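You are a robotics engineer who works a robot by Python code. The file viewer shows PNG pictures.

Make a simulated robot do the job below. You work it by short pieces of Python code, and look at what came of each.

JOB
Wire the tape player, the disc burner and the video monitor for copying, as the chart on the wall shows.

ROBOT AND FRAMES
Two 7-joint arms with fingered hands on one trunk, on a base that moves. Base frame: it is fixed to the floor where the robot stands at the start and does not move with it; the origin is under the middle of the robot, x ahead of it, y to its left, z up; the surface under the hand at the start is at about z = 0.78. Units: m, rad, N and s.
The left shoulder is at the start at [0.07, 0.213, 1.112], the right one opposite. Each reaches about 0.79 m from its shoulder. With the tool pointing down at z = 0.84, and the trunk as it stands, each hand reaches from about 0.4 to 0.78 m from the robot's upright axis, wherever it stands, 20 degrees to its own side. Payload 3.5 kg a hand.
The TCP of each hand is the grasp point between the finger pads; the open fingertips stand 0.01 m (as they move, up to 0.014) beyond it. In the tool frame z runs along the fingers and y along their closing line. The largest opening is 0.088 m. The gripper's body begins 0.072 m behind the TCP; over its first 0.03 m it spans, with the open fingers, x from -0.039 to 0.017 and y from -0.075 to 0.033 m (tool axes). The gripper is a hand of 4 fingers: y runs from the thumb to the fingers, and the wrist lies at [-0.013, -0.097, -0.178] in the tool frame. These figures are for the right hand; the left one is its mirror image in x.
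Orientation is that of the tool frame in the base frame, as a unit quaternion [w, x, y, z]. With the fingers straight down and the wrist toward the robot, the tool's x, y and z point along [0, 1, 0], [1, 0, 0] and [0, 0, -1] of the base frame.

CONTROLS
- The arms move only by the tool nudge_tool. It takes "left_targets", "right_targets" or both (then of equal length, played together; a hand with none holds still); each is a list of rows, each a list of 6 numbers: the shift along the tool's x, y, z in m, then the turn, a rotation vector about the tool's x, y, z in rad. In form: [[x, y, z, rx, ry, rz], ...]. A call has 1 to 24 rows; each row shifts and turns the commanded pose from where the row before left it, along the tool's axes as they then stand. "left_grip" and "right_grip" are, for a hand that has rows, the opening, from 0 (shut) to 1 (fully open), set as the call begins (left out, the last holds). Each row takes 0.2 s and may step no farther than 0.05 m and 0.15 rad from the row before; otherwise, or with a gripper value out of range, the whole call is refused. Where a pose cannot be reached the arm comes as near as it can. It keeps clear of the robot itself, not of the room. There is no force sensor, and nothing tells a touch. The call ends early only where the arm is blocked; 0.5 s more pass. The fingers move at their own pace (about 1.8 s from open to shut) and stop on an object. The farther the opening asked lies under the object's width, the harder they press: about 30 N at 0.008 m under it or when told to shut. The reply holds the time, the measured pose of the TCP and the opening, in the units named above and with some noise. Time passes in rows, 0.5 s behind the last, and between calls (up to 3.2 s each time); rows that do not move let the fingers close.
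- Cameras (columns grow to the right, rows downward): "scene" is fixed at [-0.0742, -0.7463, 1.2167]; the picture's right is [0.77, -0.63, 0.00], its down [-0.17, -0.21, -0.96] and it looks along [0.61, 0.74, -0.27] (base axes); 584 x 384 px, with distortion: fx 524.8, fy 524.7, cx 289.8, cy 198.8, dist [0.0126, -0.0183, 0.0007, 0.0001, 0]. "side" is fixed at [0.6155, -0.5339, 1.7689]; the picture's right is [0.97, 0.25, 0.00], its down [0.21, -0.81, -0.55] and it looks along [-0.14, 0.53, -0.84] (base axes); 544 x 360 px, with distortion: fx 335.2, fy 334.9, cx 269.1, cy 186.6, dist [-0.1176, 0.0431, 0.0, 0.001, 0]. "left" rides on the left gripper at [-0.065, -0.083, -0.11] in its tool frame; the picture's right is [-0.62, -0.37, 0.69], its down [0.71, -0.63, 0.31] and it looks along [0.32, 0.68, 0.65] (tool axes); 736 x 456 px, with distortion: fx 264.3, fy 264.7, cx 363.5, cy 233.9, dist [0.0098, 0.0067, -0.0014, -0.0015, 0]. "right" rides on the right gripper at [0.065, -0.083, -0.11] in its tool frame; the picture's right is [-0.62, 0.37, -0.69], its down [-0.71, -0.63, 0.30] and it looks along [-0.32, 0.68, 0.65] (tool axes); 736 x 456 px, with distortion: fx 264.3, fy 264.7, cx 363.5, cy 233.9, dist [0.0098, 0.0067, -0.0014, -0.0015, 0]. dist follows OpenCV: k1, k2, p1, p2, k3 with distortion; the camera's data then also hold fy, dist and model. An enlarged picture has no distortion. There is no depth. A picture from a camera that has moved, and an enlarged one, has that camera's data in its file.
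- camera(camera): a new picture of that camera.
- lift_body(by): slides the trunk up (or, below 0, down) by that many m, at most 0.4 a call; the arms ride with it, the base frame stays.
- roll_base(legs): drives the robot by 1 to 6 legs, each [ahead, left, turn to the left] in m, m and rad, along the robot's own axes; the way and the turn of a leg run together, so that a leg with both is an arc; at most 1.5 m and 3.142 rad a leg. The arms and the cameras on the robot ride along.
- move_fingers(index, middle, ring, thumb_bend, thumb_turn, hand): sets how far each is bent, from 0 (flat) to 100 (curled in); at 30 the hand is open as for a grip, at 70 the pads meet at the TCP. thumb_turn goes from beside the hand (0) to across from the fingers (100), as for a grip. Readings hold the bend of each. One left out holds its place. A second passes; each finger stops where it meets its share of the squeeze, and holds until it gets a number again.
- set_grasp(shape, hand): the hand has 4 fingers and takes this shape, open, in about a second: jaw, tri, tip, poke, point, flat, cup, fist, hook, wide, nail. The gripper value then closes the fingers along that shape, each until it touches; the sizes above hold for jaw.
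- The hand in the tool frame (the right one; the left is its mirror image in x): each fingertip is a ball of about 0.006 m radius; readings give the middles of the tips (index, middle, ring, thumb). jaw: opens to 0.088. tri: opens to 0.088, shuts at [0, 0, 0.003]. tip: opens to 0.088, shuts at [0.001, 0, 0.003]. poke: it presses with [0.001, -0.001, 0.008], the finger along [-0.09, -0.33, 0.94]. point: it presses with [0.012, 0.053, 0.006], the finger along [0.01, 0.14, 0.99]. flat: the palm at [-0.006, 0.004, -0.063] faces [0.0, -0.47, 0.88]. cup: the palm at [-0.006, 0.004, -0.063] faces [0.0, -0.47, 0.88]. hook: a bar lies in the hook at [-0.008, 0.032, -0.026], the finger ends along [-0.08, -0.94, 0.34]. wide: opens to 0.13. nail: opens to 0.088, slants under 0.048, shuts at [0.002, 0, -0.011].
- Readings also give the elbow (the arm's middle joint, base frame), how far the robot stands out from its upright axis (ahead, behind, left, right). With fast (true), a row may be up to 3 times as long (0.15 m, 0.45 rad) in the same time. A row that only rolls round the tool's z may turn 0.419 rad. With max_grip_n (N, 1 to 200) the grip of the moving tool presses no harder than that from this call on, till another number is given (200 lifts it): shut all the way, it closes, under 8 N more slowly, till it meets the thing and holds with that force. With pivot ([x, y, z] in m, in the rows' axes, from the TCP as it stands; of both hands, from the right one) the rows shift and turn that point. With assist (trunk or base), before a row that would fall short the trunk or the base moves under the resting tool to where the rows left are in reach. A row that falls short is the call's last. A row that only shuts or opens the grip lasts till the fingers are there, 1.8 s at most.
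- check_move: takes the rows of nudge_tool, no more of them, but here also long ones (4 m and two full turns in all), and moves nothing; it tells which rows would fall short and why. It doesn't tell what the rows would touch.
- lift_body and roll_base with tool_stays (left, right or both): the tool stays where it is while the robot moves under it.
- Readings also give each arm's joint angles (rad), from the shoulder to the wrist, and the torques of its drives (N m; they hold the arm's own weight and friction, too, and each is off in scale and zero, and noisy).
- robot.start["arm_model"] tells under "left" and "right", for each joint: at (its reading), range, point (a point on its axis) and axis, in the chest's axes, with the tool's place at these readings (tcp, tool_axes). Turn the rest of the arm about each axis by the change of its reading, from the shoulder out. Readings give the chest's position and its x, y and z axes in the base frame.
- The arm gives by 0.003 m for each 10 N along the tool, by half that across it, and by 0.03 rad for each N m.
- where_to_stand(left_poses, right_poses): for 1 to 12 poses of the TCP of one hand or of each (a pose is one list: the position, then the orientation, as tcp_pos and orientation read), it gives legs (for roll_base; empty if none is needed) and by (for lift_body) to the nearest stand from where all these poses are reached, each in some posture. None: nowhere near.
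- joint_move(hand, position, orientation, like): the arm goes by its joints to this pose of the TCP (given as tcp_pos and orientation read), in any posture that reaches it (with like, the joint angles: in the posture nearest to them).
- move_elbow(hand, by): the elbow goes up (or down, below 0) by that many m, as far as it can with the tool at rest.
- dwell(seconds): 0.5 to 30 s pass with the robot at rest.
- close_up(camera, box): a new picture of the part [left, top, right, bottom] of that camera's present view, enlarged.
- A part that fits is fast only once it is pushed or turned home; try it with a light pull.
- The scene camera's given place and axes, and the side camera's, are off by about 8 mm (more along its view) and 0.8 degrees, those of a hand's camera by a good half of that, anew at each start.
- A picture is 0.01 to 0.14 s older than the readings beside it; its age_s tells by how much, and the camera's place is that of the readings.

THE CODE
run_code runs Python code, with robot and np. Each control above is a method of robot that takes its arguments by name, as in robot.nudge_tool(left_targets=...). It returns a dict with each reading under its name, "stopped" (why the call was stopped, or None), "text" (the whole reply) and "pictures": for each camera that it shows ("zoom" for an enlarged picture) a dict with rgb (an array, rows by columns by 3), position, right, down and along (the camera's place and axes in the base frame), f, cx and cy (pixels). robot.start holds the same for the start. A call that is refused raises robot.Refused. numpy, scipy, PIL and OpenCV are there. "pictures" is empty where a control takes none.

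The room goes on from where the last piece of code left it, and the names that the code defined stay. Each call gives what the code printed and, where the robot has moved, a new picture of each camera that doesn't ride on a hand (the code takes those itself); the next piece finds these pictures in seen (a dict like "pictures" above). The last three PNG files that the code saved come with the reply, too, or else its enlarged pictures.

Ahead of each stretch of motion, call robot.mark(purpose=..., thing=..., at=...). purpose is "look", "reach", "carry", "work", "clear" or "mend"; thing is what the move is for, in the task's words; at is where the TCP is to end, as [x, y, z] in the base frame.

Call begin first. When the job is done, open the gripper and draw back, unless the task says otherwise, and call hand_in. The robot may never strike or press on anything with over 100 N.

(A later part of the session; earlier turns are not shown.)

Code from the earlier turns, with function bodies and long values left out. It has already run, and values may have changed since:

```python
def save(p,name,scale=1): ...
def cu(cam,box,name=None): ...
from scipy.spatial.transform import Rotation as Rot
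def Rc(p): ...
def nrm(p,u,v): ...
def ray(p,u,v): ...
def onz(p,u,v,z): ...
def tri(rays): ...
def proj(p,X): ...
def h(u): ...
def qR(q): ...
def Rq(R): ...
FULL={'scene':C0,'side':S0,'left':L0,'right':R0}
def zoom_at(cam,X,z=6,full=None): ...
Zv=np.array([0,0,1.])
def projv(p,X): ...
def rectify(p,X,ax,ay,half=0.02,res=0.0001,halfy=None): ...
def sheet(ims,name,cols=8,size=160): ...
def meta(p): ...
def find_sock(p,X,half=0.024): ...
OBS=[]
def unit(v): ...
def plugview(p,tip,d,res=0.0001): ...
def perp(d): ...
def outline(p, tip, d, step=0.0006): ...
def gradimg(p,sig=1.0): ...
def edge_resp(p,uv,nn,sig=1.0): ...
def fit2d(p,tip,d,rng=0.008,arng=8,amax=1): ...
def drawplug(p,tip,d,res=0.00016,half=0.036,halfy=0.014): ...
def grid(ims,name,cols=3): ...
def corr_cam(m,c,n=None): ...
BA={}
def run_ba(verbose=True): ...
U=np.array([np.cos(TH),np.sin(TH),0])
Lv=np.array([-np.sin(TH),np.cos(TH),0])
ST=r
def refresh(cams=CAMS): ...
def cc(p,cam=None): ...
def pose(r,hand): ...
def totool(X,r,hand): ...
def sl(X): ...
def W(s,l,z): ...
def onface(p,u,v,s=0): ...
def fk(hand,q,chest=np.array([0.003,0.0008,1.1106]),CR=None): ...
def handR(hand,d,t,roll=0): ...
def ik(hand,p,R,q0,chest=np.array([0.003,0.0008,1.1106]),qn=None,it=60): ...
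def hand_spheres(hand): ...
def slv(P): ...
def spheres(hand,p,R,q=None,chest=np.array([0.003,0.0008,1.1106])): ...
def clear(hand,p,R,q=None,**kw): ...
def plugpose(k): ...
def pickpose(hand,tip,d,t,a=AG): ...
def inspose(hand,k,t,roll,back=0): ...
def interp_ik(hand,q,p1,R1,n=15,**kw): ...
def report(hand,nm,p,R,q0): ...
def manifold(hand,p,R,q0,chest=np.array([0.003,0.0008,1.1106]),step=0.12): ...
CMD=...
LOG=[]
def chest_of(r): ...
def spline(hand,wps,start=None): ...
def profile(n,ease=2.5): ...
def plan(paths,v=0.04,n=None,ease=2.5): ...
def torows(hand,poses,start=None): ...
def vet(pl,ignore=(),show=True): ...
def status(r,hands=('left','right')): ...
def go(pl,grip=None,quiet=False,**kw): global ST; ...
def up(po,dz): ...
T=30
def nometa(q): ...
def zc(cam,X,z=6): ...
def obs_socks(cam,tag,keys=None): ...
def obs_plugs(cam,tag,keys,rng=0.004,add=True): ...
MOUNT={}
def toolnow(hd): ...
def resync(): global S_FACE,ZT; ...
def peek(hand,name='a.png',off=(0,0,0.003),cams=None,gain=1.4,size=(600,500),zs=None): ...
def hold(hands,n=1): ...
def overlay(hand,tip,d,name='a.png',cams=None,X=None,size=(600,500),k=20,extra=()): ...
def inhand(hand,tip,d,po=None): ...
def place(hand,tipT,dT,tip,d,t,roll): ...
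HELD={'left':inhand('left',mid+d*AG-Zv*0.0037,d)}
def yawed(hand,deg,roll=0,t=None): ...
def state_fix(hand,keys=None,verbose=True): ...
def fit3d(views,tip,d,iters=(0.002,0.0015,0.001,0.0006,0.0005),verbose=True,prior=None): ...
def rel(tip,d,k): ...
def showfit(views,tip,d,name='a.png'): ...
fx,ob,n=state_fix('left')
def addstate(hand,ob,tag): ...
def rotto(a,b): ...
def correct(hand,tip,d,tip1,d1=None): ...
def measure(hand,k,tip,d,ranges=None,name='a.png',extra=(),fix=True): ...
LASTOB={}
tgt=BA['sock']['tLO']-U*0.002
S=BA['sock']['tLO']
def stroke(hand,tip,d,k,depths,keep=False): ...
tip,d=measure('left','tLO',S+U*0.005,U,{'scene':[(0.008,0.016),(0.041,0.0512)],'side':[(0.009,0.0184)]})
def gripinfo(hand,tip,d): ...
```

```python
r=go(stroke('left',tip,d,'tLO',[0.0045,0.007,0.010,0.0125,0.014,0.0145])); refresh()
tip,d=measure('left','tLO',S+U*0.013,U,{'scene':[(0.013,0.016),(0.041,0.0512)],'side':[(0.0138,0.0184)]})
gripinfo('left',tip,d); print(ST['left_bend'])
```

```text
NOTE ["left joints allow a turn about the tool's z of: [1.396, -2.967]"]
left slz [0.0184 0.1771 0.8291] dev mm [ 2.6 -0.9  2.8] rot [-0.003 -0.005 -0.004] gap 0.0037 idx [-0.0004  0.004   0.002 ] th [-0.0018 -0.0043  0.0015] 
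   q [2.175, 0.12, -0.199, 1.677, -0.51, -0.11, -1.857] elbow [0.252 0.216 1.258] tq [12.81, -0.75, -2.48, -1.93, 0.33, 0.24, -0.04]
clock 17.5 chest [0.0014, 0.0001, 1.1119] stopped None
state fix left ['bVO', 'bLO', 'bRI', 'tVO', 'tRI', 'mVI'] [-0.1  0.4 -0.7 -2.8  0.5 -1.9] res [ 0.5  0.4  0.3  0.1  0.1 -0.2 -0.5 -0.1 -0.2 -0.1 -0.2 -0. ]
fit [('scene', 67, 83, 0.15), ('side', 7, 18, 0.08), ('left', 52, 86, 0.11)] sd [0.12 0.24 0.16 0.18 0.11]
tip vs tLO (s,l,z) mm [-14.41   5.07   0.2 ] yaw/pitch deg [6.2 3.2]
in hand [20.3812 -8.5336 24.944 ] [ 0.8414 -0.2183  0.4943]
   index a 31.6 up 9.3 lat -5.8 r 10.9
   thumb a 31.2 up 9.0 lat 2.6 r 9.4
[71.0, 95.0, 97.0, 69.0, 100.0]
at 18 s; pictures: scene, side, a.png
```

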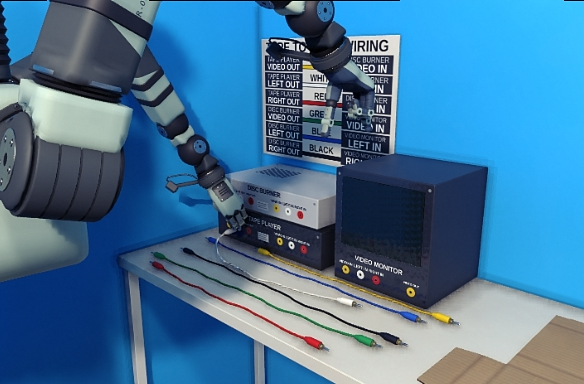

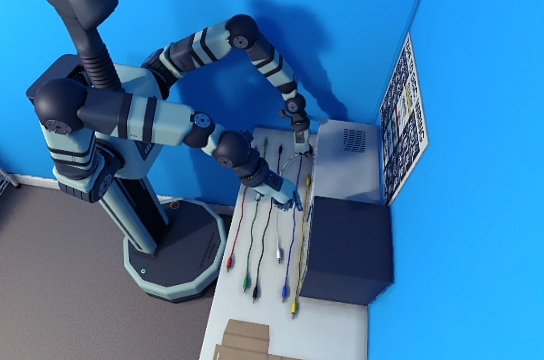

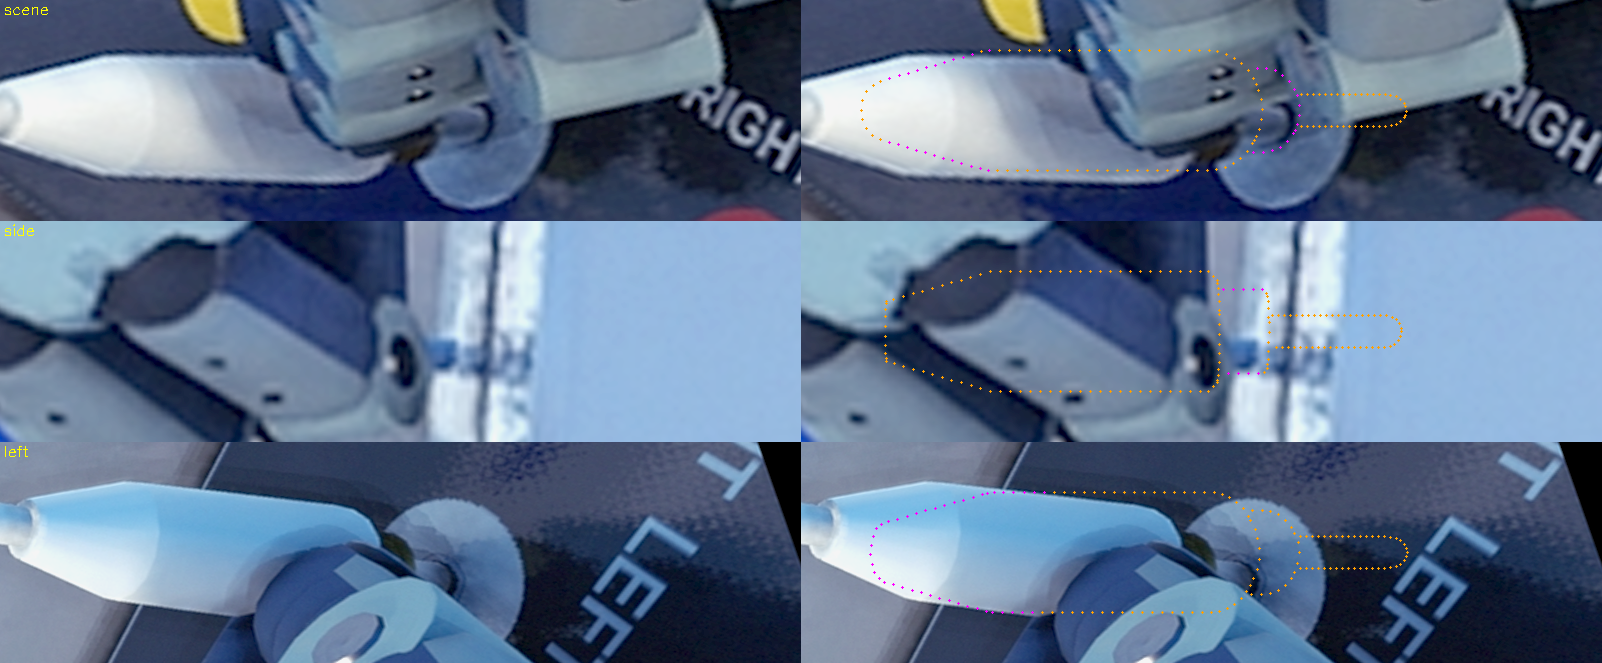

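```python
tip,d=measure('left','tLO',S+U*0.005,unit(U+0.03*Zv),{'scene':[(0.008,0.0135),(0.033,0.0512)],'side':[],'left':[(0.036,0.052)]})
gripinfo('left',tip,d); overlay('left',tip,d,'b.png')
for cmd,r in LOG: print(r['clock'],r['left_joint torques'],r['left_finger_gap'],r['left_bend'],r['left_fingertips'][0],r['left_fingertips'][3])
```

```text
state fix left ['bVO', 'bLO', 'bRI', 'tVO', 'tRI', 'mVI'] [-0.1  0.5 -0.7 -2.8  0.5 -1.9] res [ 0.5  0.3  0.3  0.1  0.1 -0.2 -0.5 -0.2 -0.2 -0.1 -0.2 -0. ]
fit [('scene', 104, 112, 0.09), ('left', 76, 85, 0.04)] sd [0.08 0.22 0.14 0.15 0.1 ]
tip vs tLO (s,l,z) mm [-7.82  0.63  0.68] yaw/pitch deg [-0.2  5.7]
in hand [16.1428 -3.8831 20.0576] [ 0.8917 -0.1297  0.4336]
   index a 23.6 up 9.0 lat -4.9 r 10.2
   thumb a 24.0 up 8.8 lat 3.6 r 9.5
4.7 [14.78, 1.57, -1.29, -0.67, 0.69, 0.34, 0.04] 0.0219 [60.0, 93.0, 95.0, 60.0, 100.0] [0.0006, 0.0176, 0.0033] [-0.0002, -0.0172, 0.0021]
5.9 [15.06, 1.49, -1.91, -0.22, 0.64, 0.34, 0.05] 0.0219 [60.0, 93.0, 95.0, 60.0, 100.0] [0.0006, 0.0176, 0.0033] [-0.0002, -0.0172, 0.0021]
7.4 [13.92, 1.21, -1.11, -0.39, 0.18, 0.08, 0.04] 0.0066 [69.0, 97.0, 98.0, 65.0, 100.0] [-0.0013, 0.0083, 0.002] [-0.0004, -0.0108, 0.002]
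8.7 [14.14, 0.46, -1.68, -1.1, 0.81, 0.33, 0.07] 0.0072 [68.0, 100.0, 100.0, 65.0, 100.0] [-0.0021, 0.0083, 0.0023] [-0.0004, -0.0108, 0.002]
11.4 [14.47, -1.56, -0.99, -1.19, -0.4, 0.43, 0.03] 0.0075 [69.0, 100.0, 100.0, 65.0, 100.0] [-0.0021, 0.0083, 0.0023] [-0.002, -0.0103, 0.0018]
12.8 [15.46, -1.09, -1.48, -1.84, -0.66, 0.18, 0.05] 0.0075 [69.0, 100.0, 100.0, 65.0, 100.0] [-0.0021, 0.0083, 0.0023] [-0.002, -0.0103, 0.0018]
14.3 [15.11, -1.29, -1.14, -1.72, -0.64, 0.24, 0.02] 0.0075 [69.0, 100.0, 100.0, 65.0, 100.0] [-0.0021, 0.0083, 0.0023] [-0.002, -0.0103, 0.0018]
15.8 [16.04, -1.25, -1.69, -3.4, -0.33, 0.85, -0.1] 0.0075 [69.0, 100.0, 100.0, 65.0, 100.0] [-0.0013, 0.0071, 0.0029] [-0.003, -0.009, 0.0029]
17.5 [12.81, -0.75, -2.48, -1.93, 0.33, 0.24, -0.04] 0.0037 [71.0, 95.0, 97.0, 69.0, 100.0] [-0.0004, 0.004, 0.002] [-0.0018, -0.0043, 0.0015]
at 18 s; pictures: a.png, b.png
```

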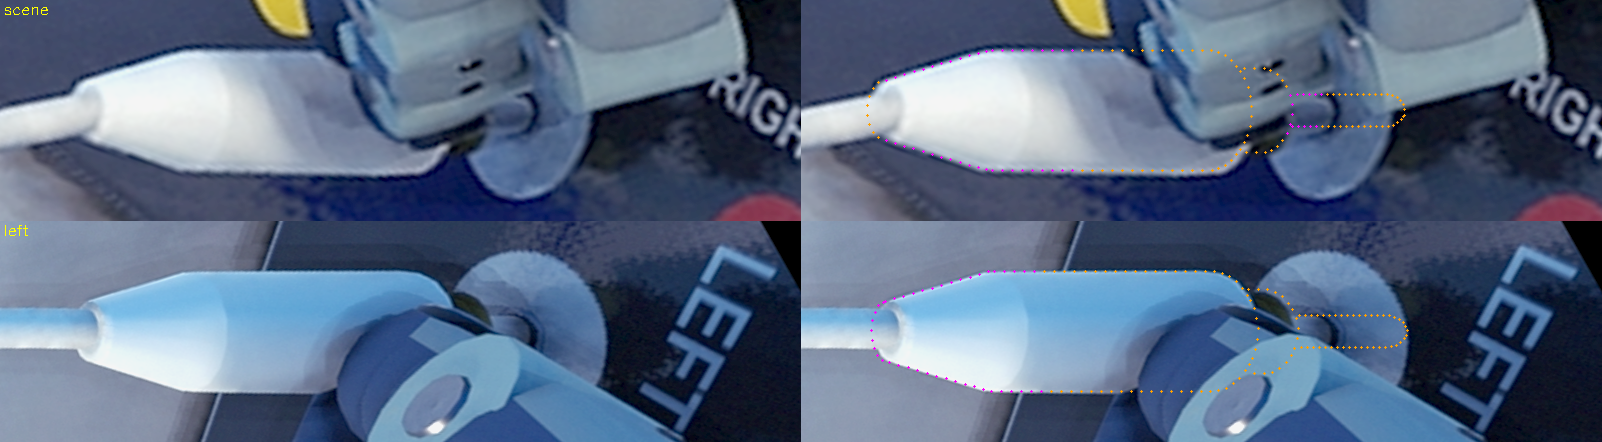

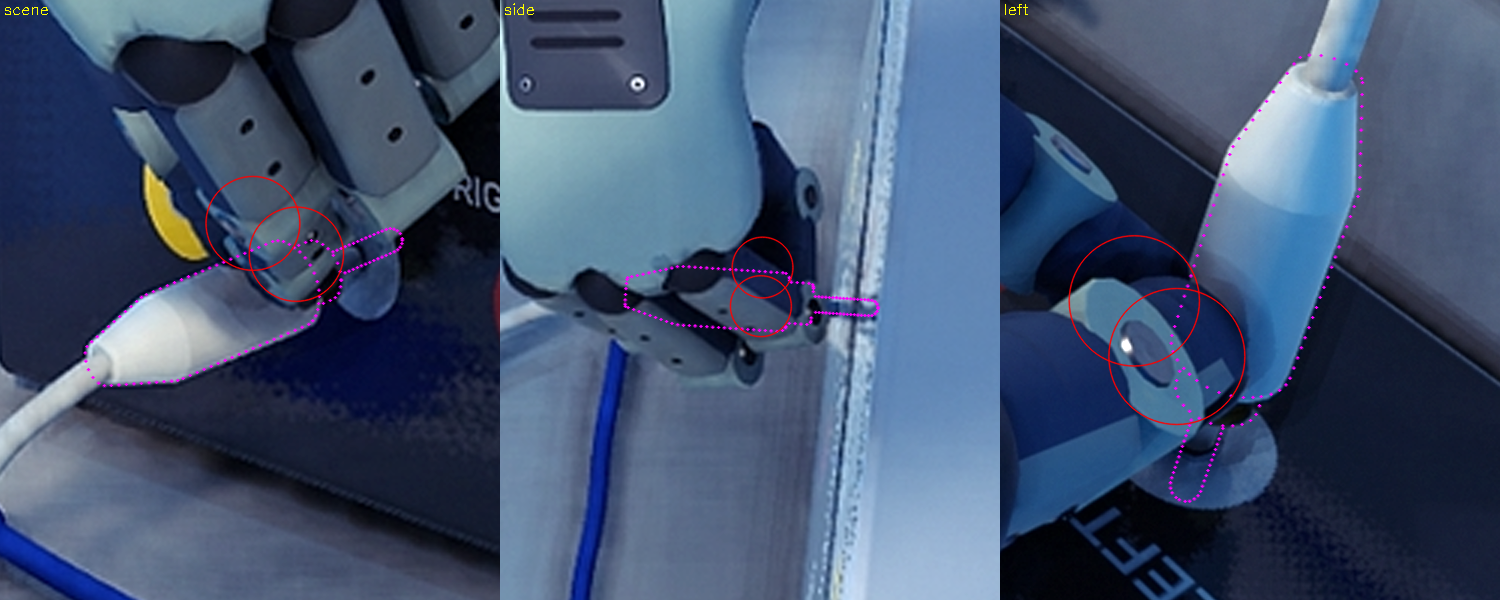

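```python
robot.mark(purpose='mend',thing='white lead in tape player LEFT OUT',at=[float(x) for x in S-U*0.027])
def actual(hand):
    fx,ob,n=state_fix(hand,verbose=False); p,R=toolnow(hand); f=FULL[hand]; R=Rot.from_rotvec(n[3:]).as_matrix()@R
    return f['position']+n[:3]-R@MOUNT[hand][0],R
OFF={'left':W(0.002,0.0005,0.0004)-W(0,0,0)}   # actual minus commanded, unloaded
PINC=np.array([-0.001,-0.001,0.0025])
G=S+U*0.0078-unit(U+0.05*Zv)*0.035
R=CMD['left'][1]; tg=(G-R@PINC-OFF['left'],R); print(sl(tg[0]),sl(CMD['left'][0]))
pl=plan({'left':[tg]},v=0.006); pl={'left':hold(['left'],2)['left']+pl['left']}
r=go(pl,grip={'left':0.23}); refresh()
tip,d=measure('left','tLO',S+U*0.0078,unit(U+0.06*Zv),{'scene':[(0.009,0.016),(0.04,0.0512)],'side':[(0.009,0.0184)],'left':[(0.032,0.052)]})
gripinfo('left',tip,d); overlay('left',tip,d,'b.png'); print(sl(actual('left')[0])-sl(CMD['left'][0]))
```

```text
[0.0257 0.1783 0.8198] [0.0157 0.178  0.8263]
NOTE ["left joints allow a turn about the tool's z of: [1.396, -2.793]"]
left slz [0.0276 0.1791 0.8208] dev mm [1.9 0.9 1. ] rot [ 0.001 -0.001 -0.002] gap 0.0212 idx [0.     0.0154 0.0033] th [ 0.0001 -0.0176  0.002 ] 
   q [2.169, 0.12, -0.204, 1.717, -0.511, -0.072, -1.876] elbow [0.255 0.219 1.251] tq [16.17, -2.07, -1.39, -2.04, -0.73, 0.29, -0.04]
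clock 19.5 chest [0.0043, -0.0, 1.1117] stopped None
state fix left ['bLO', 'bRI', 'tVO', 'mVI'] [ 1.1  0.6 -1.6 -3.3  0.5 -1.3] res [ 1.   0.3  0.1 -0.  -0.4  0.  -0.4 -0.2]
fit [('scene', 72, 98, 0.12), ('side', 70, 72, 0.12), ('left', 93, 104, 0.07)] sd [0.05 0.17 0.2  0.12 0.14]
tip vs tLO (s,l,z) mm [-7.45  0.06  0.12] yaw/pitch deg [0.3 2.2]
in hand [29.0499 -5.3049 16.9361] [ 0.8671 -0.1158  0.4845]
   index a 34.2 up -2.3 lat -16.9 r 17.0
   thumb a 30.9 up -1.1 lat 16.0 r 16.0
[ 0.0008  0.0007 -0.0011]
at 20 s; pictures: scene, side, a.png, b.png
```

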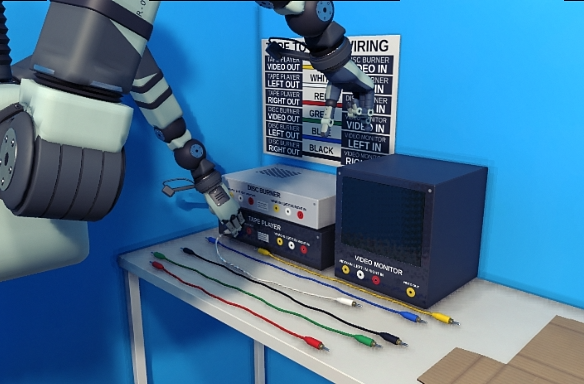

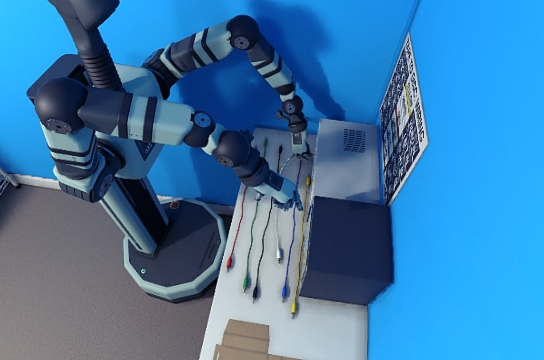

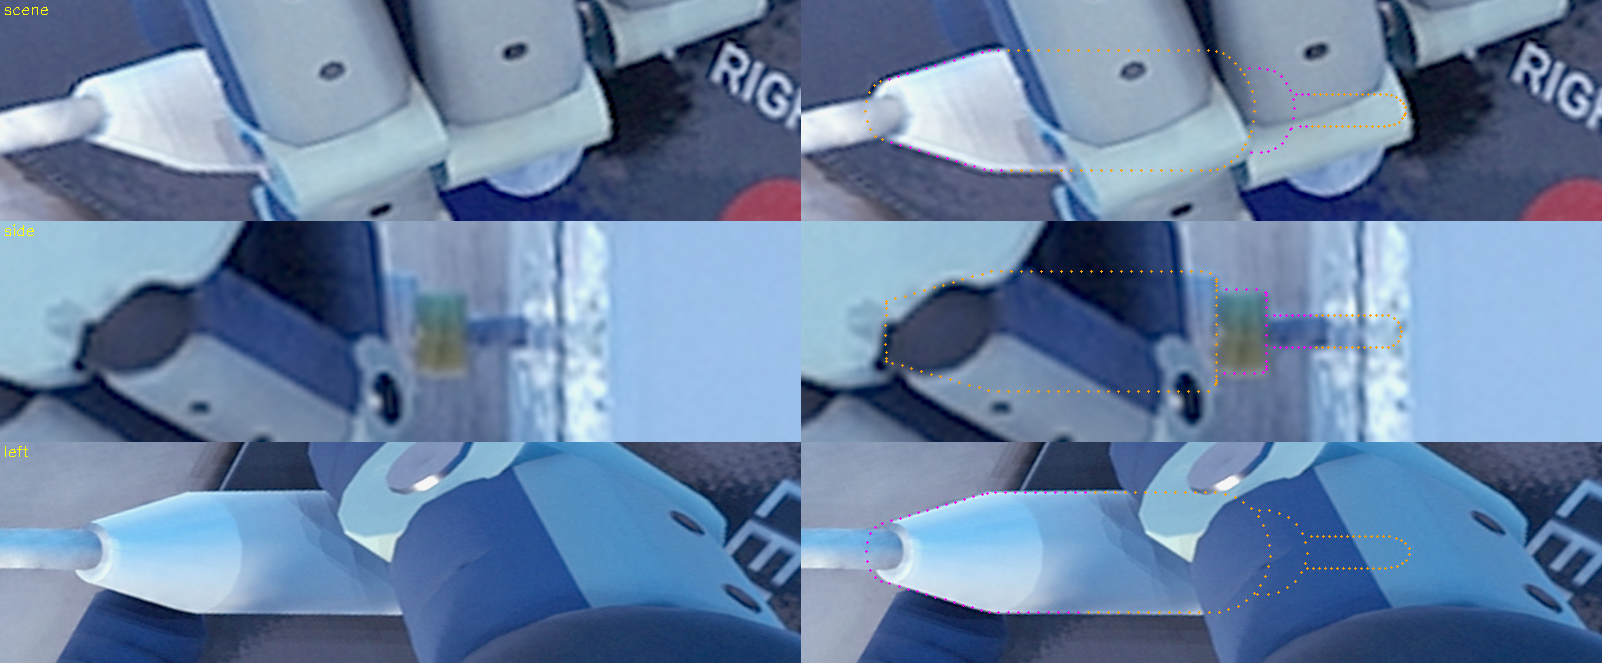

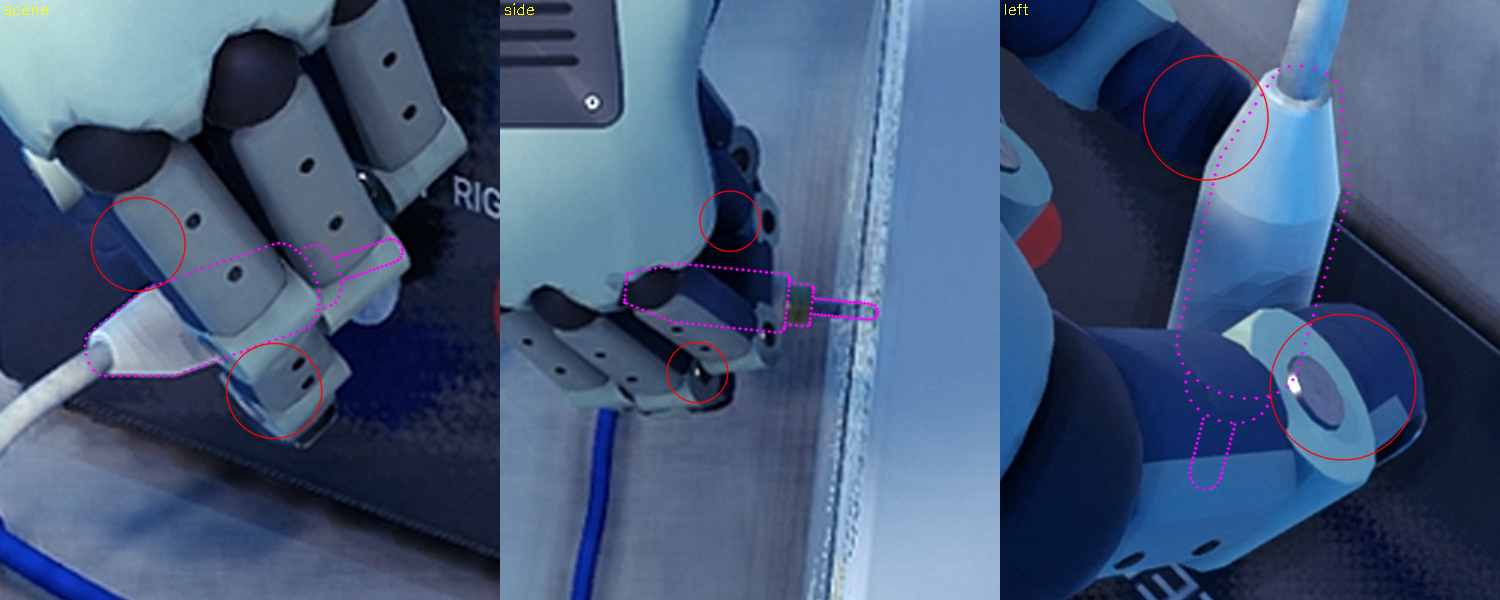

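```python
addstate('left',LASTOB['left'],'L4'); S_old=BA['sock']['tLO'].copy(); run_ba(); resync(); S=BA['sock']['tLO']; print('shift',(S-S_old)*1000)
tip,d=measure('left','tLO',tip+S-S_old,d,{'scene':[(0.04,0.0512)],'side':[(0.009,0.0184)],'left':[(0.032,0.052)]})
gripinfo('left',tip,d)
pa,Ra=actual('left'); print(sl(pa)-sl(CMD['left'][0]),Rot.from_matrix(Ra@CMD['left'][1].T).as_rotvec())
def toward(hand,act,want):
    """commanded pose that takes the measured pose act to want"""
    dR=want[1]@act[1].T; return CMD[hand][0]+want[0]-act[0],dR@CMD[hand][1]
R=handR('left',U,T,20); G=tip-d*0.035+R@[0,0,0.0007]
r=go(plan({'left':[toward('left',(pa,Ra),(G-R@PINC,R))]},v=0.02,n=2),quiet=True)
r=go(hold(['left']),grip={'left':0}); refresh(); print(r['left_bend'])
tip,d=measure('left','tLO',tip,d,{'scene':[(0.041,0.0512)],'side':[(0.009,0.0184)],'left':[(0.038,0.052)]})
gripinfo('left',tip,d); overlay('left',tip,d,'b.png')
```

```text
rms 0.4207157008911911 zt 0.7806793326038813 0.0006677406095861899 sp 0.036173927885524426
scene [  2.1231  -1.9841 -12.775    4.967   -0.049    4.0699] [2.4352 1.0683 2.2248 0.8046 2.0499 0.8794]
side [ -2.0154   2.9217  -1.1208   1.5118   3.174  -12.2516] [3.3091 2.7595 2.3793 2.2605 2.7623 2.6205]
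left [-1.4951  2.997   1.9774 -2.0119 -7.1961 -5.6535] [0.442  0.4092 0.6658 1.8565 1.2481 1.5394]
right [ 0.9333  0.4761 -0.9263 -0.112   1.4779  4.5917] [1.1114 0.9426 1.0301 2.3124 2.129  2.3209]
b [0.5788 0.2706 0.8949 0.1094 0.156 ] 6.269326776730895 [0.5336 0.4037 0.642  2.1047 0.2849]
t [0.5777 0.2805 0.8206 0.1093 0.176 ] 6.261289638928093 [0.5609 0.4075 0.6522 2.0885 0.3167]
m [ 0.6172 -0.0793  0.8084  0.1098  0.1478] 6.2907918728666425 [0.8101 0.7133 0.6608 2.3133 0.2926]
[]
shift [-0.8505  0.0654  0.8263]
state fix left ['bLO', 'bRI', 'tVO', 'mVI'] [ 0.2 -0.2 -0.6 -0.9  0.4 -0.5] res [ 0.4  0.1 -0.1 -0.  -0.2 -0.1 -0.  -0. ]
fit [('scene', 51, 51, 0.03), ('side', 70, 71, 0.19), ('left', 94, 104, 0.05)] sd [0.04 0.16 0.19 0.11 0.13]
tip vs tLO (s,l,z) mm [-7.71 -0.15 -0.11] yaw/pitch deg [0.  1.9]
in hand [29.135  -5.4741 17.4169] [ 0.8657 -0.1087  0.4886]
   index a 34.4 up -2.0 lat -17.2 r 17.4
   thumb a 31.4 up -0.8 lat 15.6 r 15.6
[ 0.0018  0.0003 -0.0002] [ 0.0019 -0.0003 -0.0011]
NOTE ["left joints allow a turn about the tool's z of: [1.396, -2.618]"]
NOTE ["left joints allow a turn about the tool's z of: [1.396, -2.618]"]
left slz [0.0266 0.1784 0.821 ] dev mm [ 1.1 -0.2 -0.2] rot [-0.001 -0.002 -0.007] gap 0.0093 idx [-0.0011  0.0071  0.0033] th [ 0.0006 -0.0108  0.0025] 
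   q [2.185, 0.105, -0.187, 1.754, -0.461, -0.002, -1.796] elbow [0.255 0.213 1.256] tq [14.97, -1.3, -1.18, -1.93, -0.69, 0.12, 0.0]
clock 21.6 chest [0.0045, -0.0, 1.1116] stopped None
[69.0, 94.0, 96.0, 65.0, 100.0]
state fix left ['bLO', 'bLI', 'bRI', 'tVO', 'tRI', 'mVI'] [ 0.3 -1.1 -0.9  0.6  1.  -1.1] res [-0.   0.1  0.2  0.2  0.  -0.1 -0.3 -0.1  0.1 -0.1 -0.1 -0.1]
fit [('scene', 50, 50, 0.06), ('side', 68, 69, 0.17), ('left', 70, 79, 0.05)] sd [0.05 0.23 0.27 0.17 0.18]
tip vs tLO (s,l,z) mm [-7.57  0.17 -0.59] yaw/pitch deg [ 1.  -1.9]
in hand [28.9607 -1.8322 18.2374] [ 0.8463 -0.0069  0.5327]
   index a 33.5 up -3.4 lat -8.7 r 9.3
   thumb a 32.3 up -1.8 lat 9.2 r 9.4
at 22 s; pictures: scene, side, a.png, b.png
```

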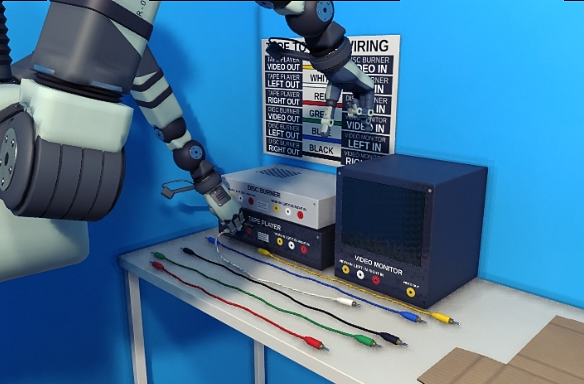

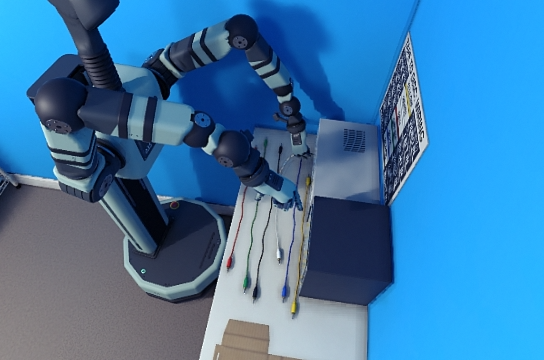

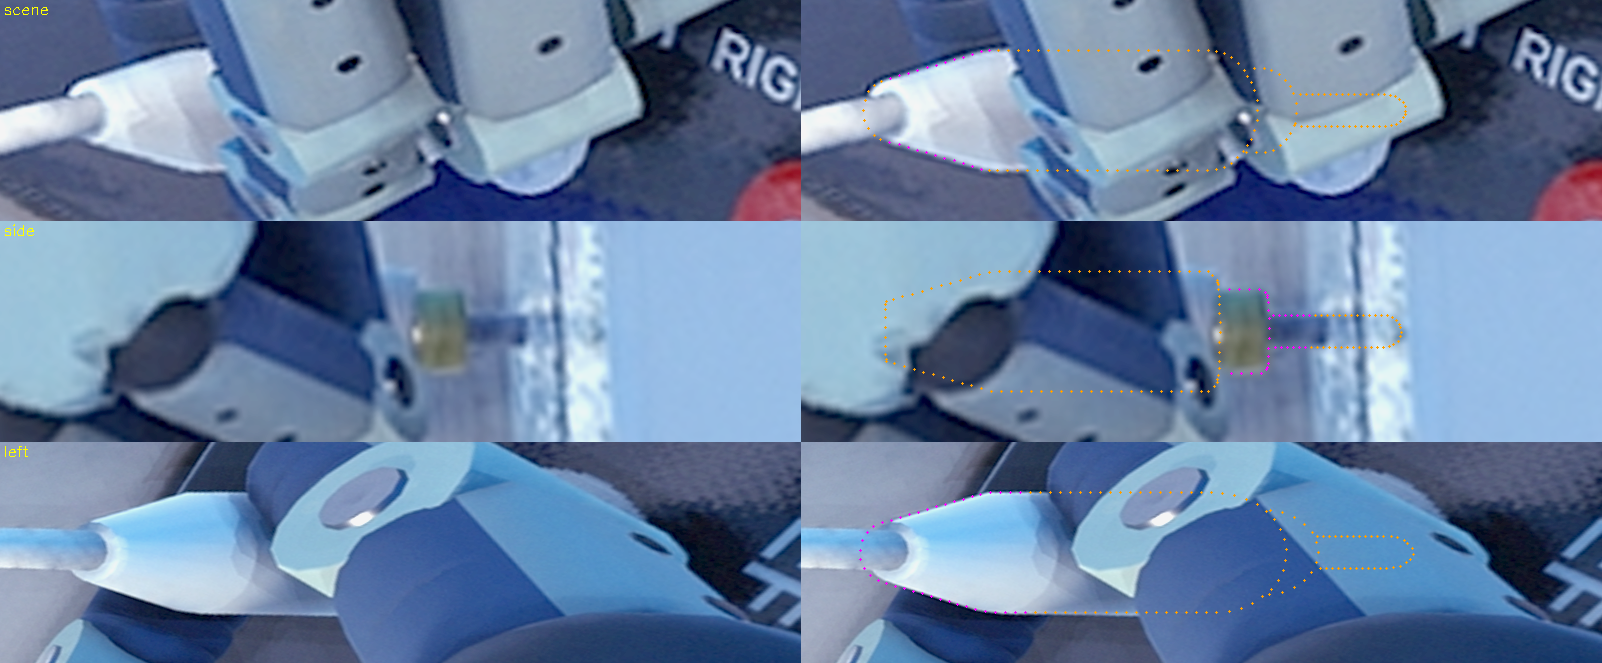

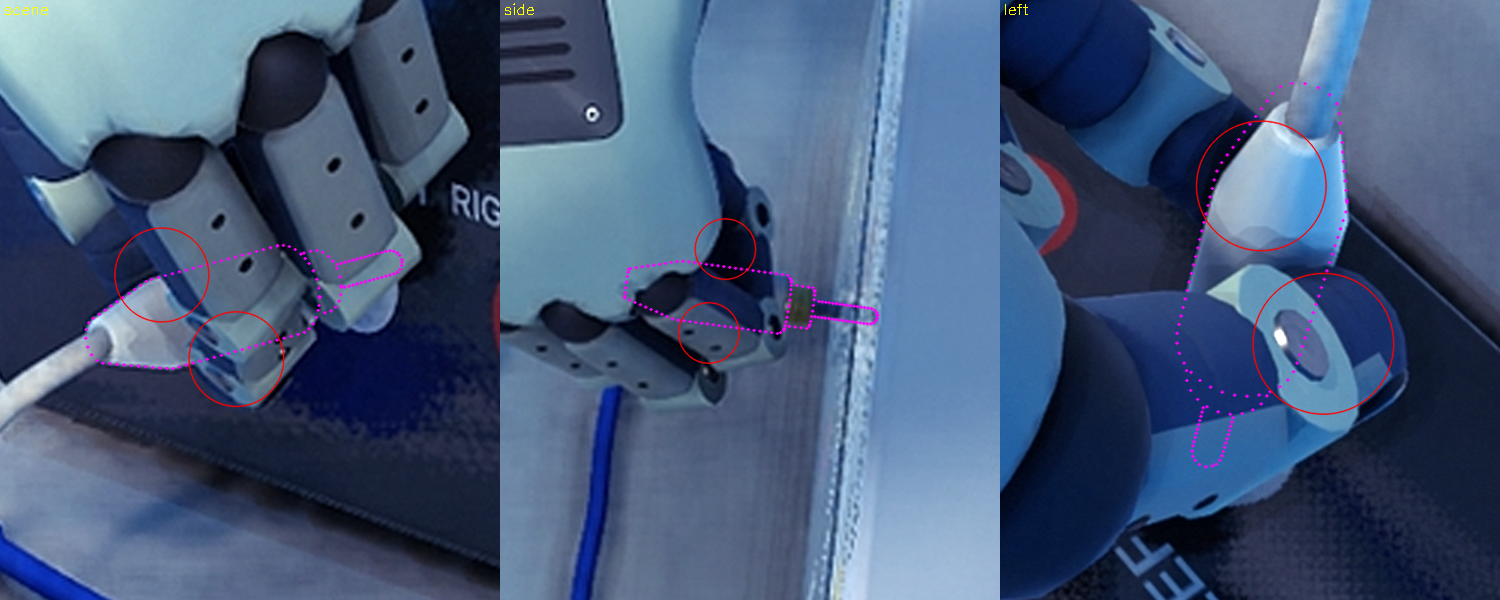

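```python
robot.mark(purpose='work',thing='white lead into tape player LEFT OUT',at=[float(x) for x in S-U*0.02])
def shift(hand,vs): return {hand:[(CMD[hand][0]+v,CMD[hand][1]) for v in vs]}
def wrench(hand,r,r0):
    q=r[hand+'_joint angles']; P,R,pts,ax=fk(hand,q,chest_of(r)); J=np.cross(ax,P-pts); dt=np.array(r[hand+'_joint torques'])-r0[hand+'_joint torques']
    w=1/np.array([.5,.5,.3,.3,.08,.08,.05]); F=-np.linalg.lstsq(J*w[:,None],dt*w,rcond=None)[0]; return np.array([-F@U,F@Lv,F[2]]).round(1)
r0=ST
r=go(shift('left',[U*x-Zv*0.0007+Lv*0.0003 for x in (0.001,0.003,0.0055,0.007,0.0075)])); refresh(); print('force (s,l,z)',wrench('left',r,r0))
tip,d=measure('left','tLO',S+U*0.012,U,{'scene':[(0.041,0.0512)],'side':[(0.0138,0.0184)],'left':[(0.038,0.052)]})
gripinfo('left',tip,d); overlay('left',tip,d,'b.png')
print([ (x[1]['clock'],wrench('left',x[1],LOG[6][1])) for x in LOG[5:]])
```

```text
NOTE ["left joints allow a turn about the tool's z of: [1.571, -2.793]"]
left slz [0.0236 0.18   0.8187] dev mm [ 5.6  1.1 -1.8] rot [-0.002  0.008 -0.003] gap 0.0071 idx [-0.0011  0.0071  0.0033] th [-0.0015 -0.0088  0.0025] 
   q [2.169, 0.106, -0.185, 1.724, -0.459, -0.021, -1.784] elbow [0.25  0.212 1.252] tq [17.72, -1.67, -0.9, -5.63, -0.67, 1.68, -0.21]
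clock 23.0 chest [0.0016, 0.0012, 1.1114] stopped None
force (s,l,z) [ 8.2  0.4 -0.5]
state fix left ['bLO', 'bLI', 'bRI', 'tVO', 'tRI', 'mVI', 'mLI'] [ 1.  -1.7  0.5 -1.7  0.  -0.2] res [-0.1  0.   0.1  0.3  0.   0.1 -0.2 -0.2 -0.  -0.2 -0.1 -0.1 -0.   0. ]
fit [('scene', 31, 47, 0.11), ('side', 8, 18, 0.21), ('left', 49, 80, 0.06)] sd [0.14 0.45 0.52 0.3  0.35]
tip vs tLO (s,l,z) mm [-10.71  -5.63   5.07] yaw/pitch deg [-6.3  7.7]
in hand [33.8091  1.1533 10.4613] [0.9364 0.0551 0.3467]
   index a 34.8 up -5.4 lat -7.9 r 9.6
   thumb a 36.4 up -4.8 lat 8.0 r 9.3
[(12.8, array([-1. , -0.5, -1.8])), (14.3, array([ 0.,  0., -0.])), (15.8, array([ 3.4, -1. , -0.1])), (17.5, array([ 2.5, -2.1,  5.5])), (19.5, array([-0.6, -0.4, -2.6])), (20.5, array([-0.3,  0.1, -0.8])), (21.6, array([-0.5,  0. , -0.3])), (23.0, array([ 7.8,  0.5, -0.9]))]
at 23 s; pictures: scene, side, a.png, b.png
```

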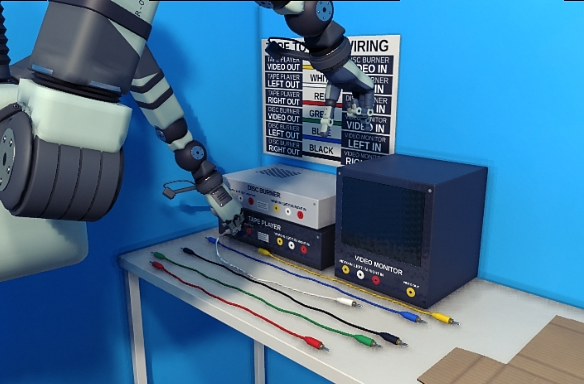

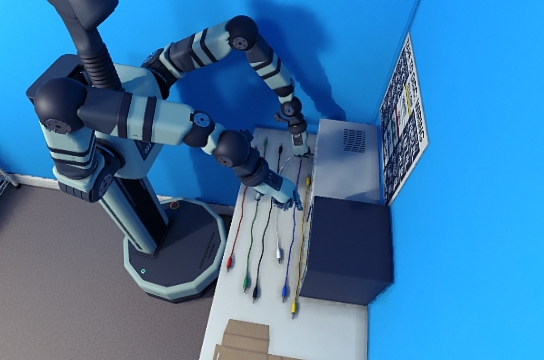

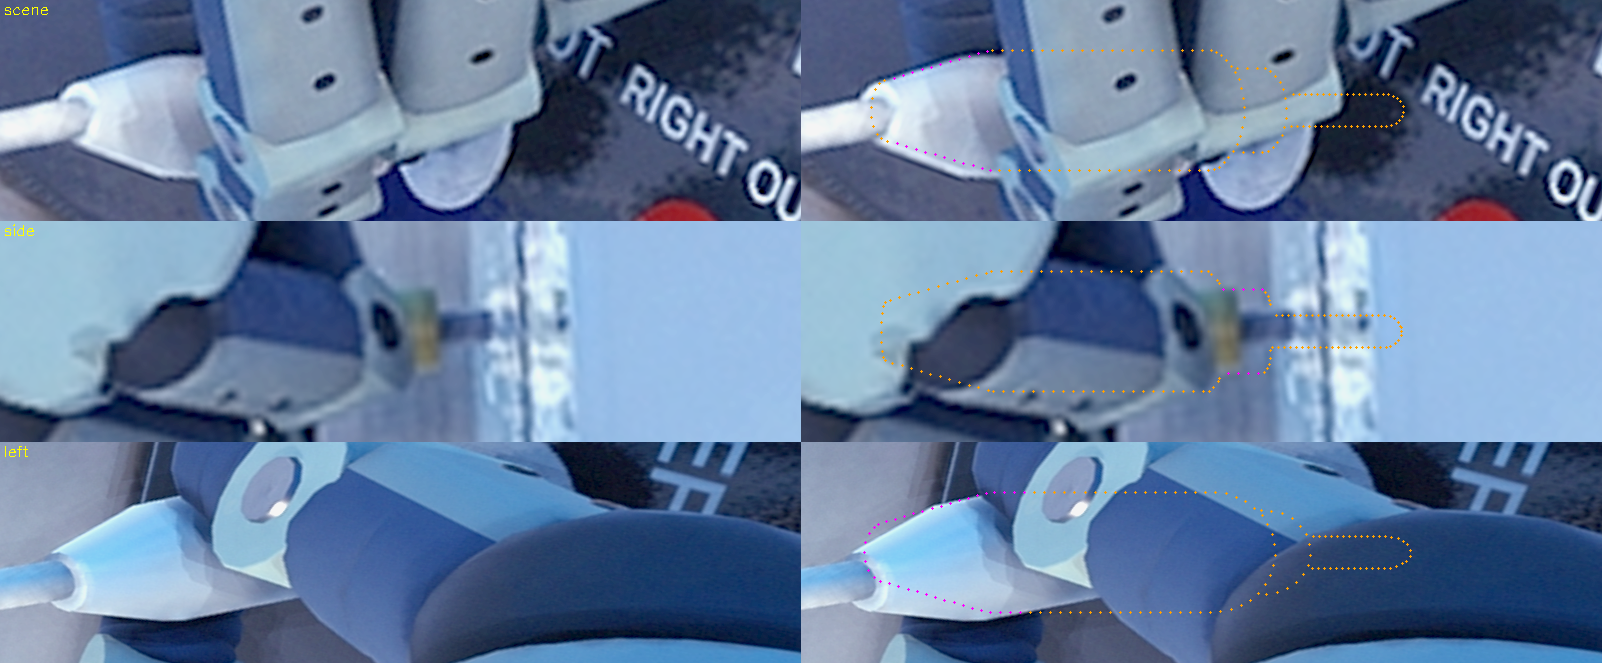

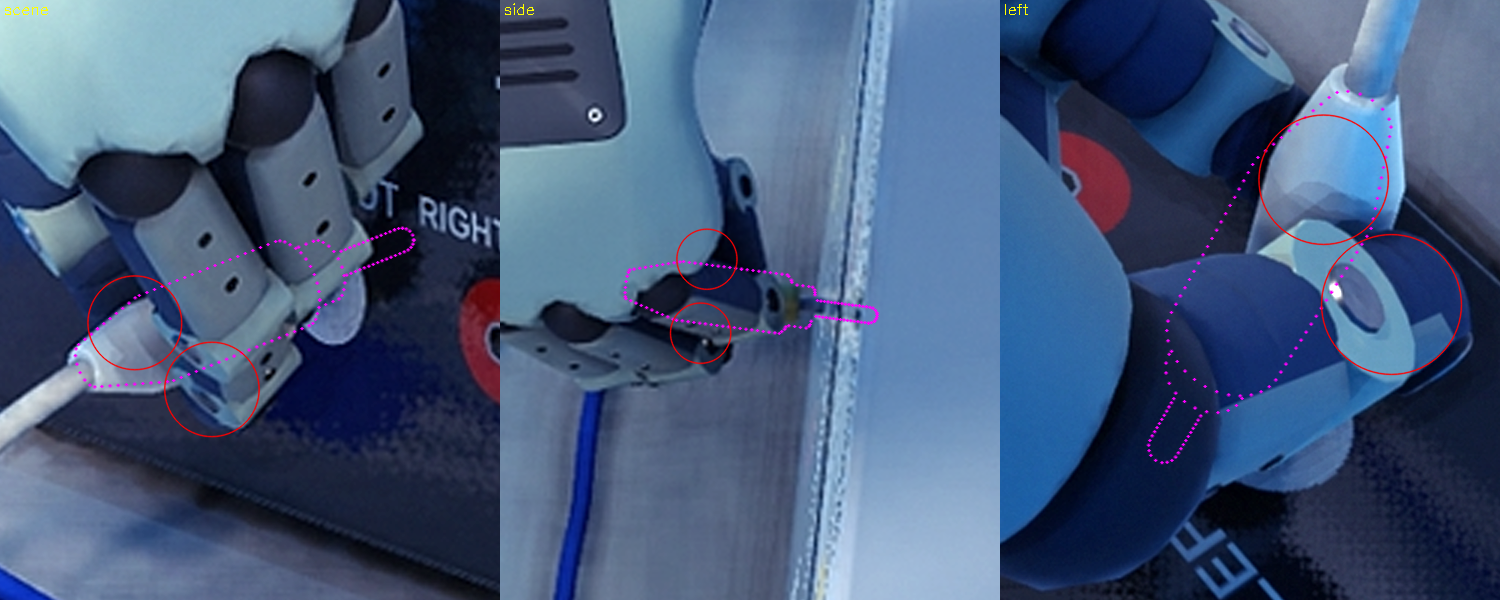

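```python
def fitin(hand,k,ranges,depths=np.arange(0.002,0.0155,0.0005),name='a.png',ang=6):
    """plug whose pin passes through the socket's mouth: depth, yaw, pitch by search"""
    S=BA['sock'][k]; V=[]; X=S-U*0.02
    for cam,ar in ranges.items():
        if cam in('left','right'):
            fx,ob,n=state_fix(cam,verbose=False); LASTOB[cam]=ob; f=cc(FULL[cam],cam); dist=(X-f['position'])@f['along']; q=zc(cam,X,min(6,max(1.5,dist*24)))
            if q is not None: V.append((fx(q),ar,0.7))
        else: V.append((zc(cam,X),ar,1))
    t0=S+U*0.01; Os=[]
    for q,ar,w in V:
        O=outline(q,t0,U,0.0006); Os.append(O[np.any([(O[:,0]>=a)&(O[:,0]<=b) for a,b in ar],0)])
    best=(0.01,0,0)
    for dg,ag,sig in [(depths,np.arange(-ang,ang+.1,1.0),1.5),(None,np.arange(-1,1.1,0.25),1.0)]:
        if dg is None: dg=best[0]+np.arange(-0.0006,0.00061,0.0001)
        G=np.stack(np.meshgrid(dg,best[1]+ag,best[2]+ag,indexing='ij'),-1).reshape(-1,3)
        D=U+np.radians(G[:,1:2])*Lv+np.radians(G[:,2:])*Zv; D/=np.linalg.norm(D,axis=1,keepdims=True); Tp=S+D*G[:,:1]; sc=0
        for (q,ar,w),O in zip(V,Os):
            P=Tp[:,None]-O[None,:,:1]*D[:,None]+O[None,:,1:4]; vis=(O[None,:,0]>G[:,:1]+0.0005)
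            e=np.sqrt(edge_resp(q,projv(q,P),O[None,:,6:8],sig if q['cam'] in('scene','side') else 2.0)); sc=sc+(e*vis).sum(1)/np.maximum(vis.sum(1),1)
        i=sc.argmax(); best=G[i]
    print(k,'depth %.1f mm yaw %.1f pitch %.1f score %.2f'%(best[0]*1000,best[1],best[2],sc[i]/len(V)))
    showfit(V,Tp[i],D[i],name); return Tp[i],D[i]
RGH={'scene':[(0.041,0.0512)],'side':[(0.008,0.0184)],'left':[(0.038,0.052)]}
tip,d=fitin('left','tLO',RGH); gripinfo('left',tip,d)
def socks_moved(keys=('tVO','tRO','tVI','tRI','bVO','bRI','mVI','mVO')):
    out={}
    for k in keys:
        dd=find_sock(zc('scene',BA['sock'][k]),BA['sock'][k],0.016)
        if dd['ok']: out[k]=((sl(dd['X'])-sl(BA['sock'][k]))*1000)[1:].round(1).tolist()
    print('sockets seen off (l,z) mm',out)
socks_moved()
```

```text
tLO depth 8.5 mm yaw 3.2 pitch 1.5 score 3.61
in hand [28.5784 -2.9363 15.1122] [ 0.8693 -0.0656  0.49  ]
   index a 32.2 up -4.3 lat -7.9 r 9.0
   thumb a 31.9 up -3.8 lat 8.0 r 8.8
sockets seen off (l,z) mm {'tRO': [-0.0, -0.1], 'tVI': [-0.0, 0.0], 'tRI': [-0.0, 0.0], 'bRI': [0.2, -0.0], 'mVI': [0.0, 0.0], 'mVO': [-0.0, -0.0]}
at 23 s; pictures: a.png
```

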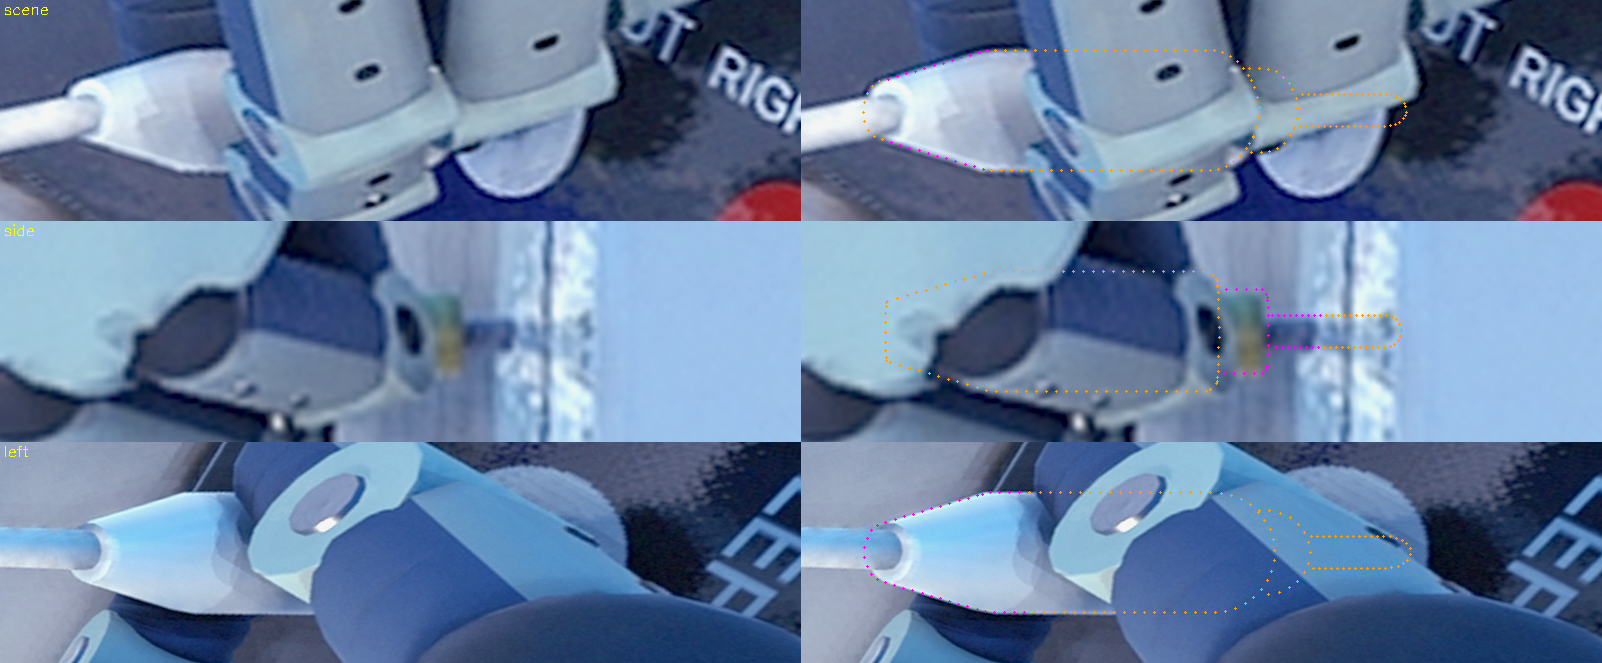

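```python
r=go(shift('left',[U*x+(Zv*0.0008+Lv*0.001)*w for x,w in ((0.001,0.5),(0.003,1),(0.005,1),(0.006,1))])); refresh(); print('force (s,l,z)',wrench('left',r,r0))
tip,d=fitin('left','tLO',RGH); gripinfo('left',tip,d); socks_moved()
```

```text
NOTE ["left joints allow a turn about the tool's z of: [1.571, -2.793]"]
left slz [0.0205 0.1814 0.8184] dev mm [ 8.6  1.5 -2.9] rot [-0.004  0.012 -0.005] gap 0.0067 idx [-0.0013  0.0079  0.0032] th [-0.0029 -0.0084  0.0015] 
   q [2.159, 0.11, -0.185, 1.7, -0.461, -0.044, -1.778] elbow [0.25  0.218 1.252] tq [20.47, -1.83, -1.15, -8.22, -0.57, 2.83, -0.36]
clock 24.1 chest [0.0012, 0.0013, 1.1113] stopped None
force (s,l,z) [13.2 -0.1 -3.1]
tLO depth 9.6 mm yaw 3.0 pitch 0.8 score 3.57
in hand [27.0093 -2.0452 13.0585] [ 0.8673 -0.0613  0.494 ]
   index a 30.0 up -5.4 lat -8.1 r 9.8
   thumb a 31.3 up -4.8 lat 8.3 r 9.6
sockets seen off (l,z) mm {'tRO': [0.0, -0.1], 'tVI': [-0.0, 0.0], 'tRI': [-0.0, 0.0], 'bRI': [0.2, -0.0], 'mVI': [0.1, 0.0], 'mVO': [-0.0, -0.0]}
at 24 s; pictures: scene, side, a.png
```

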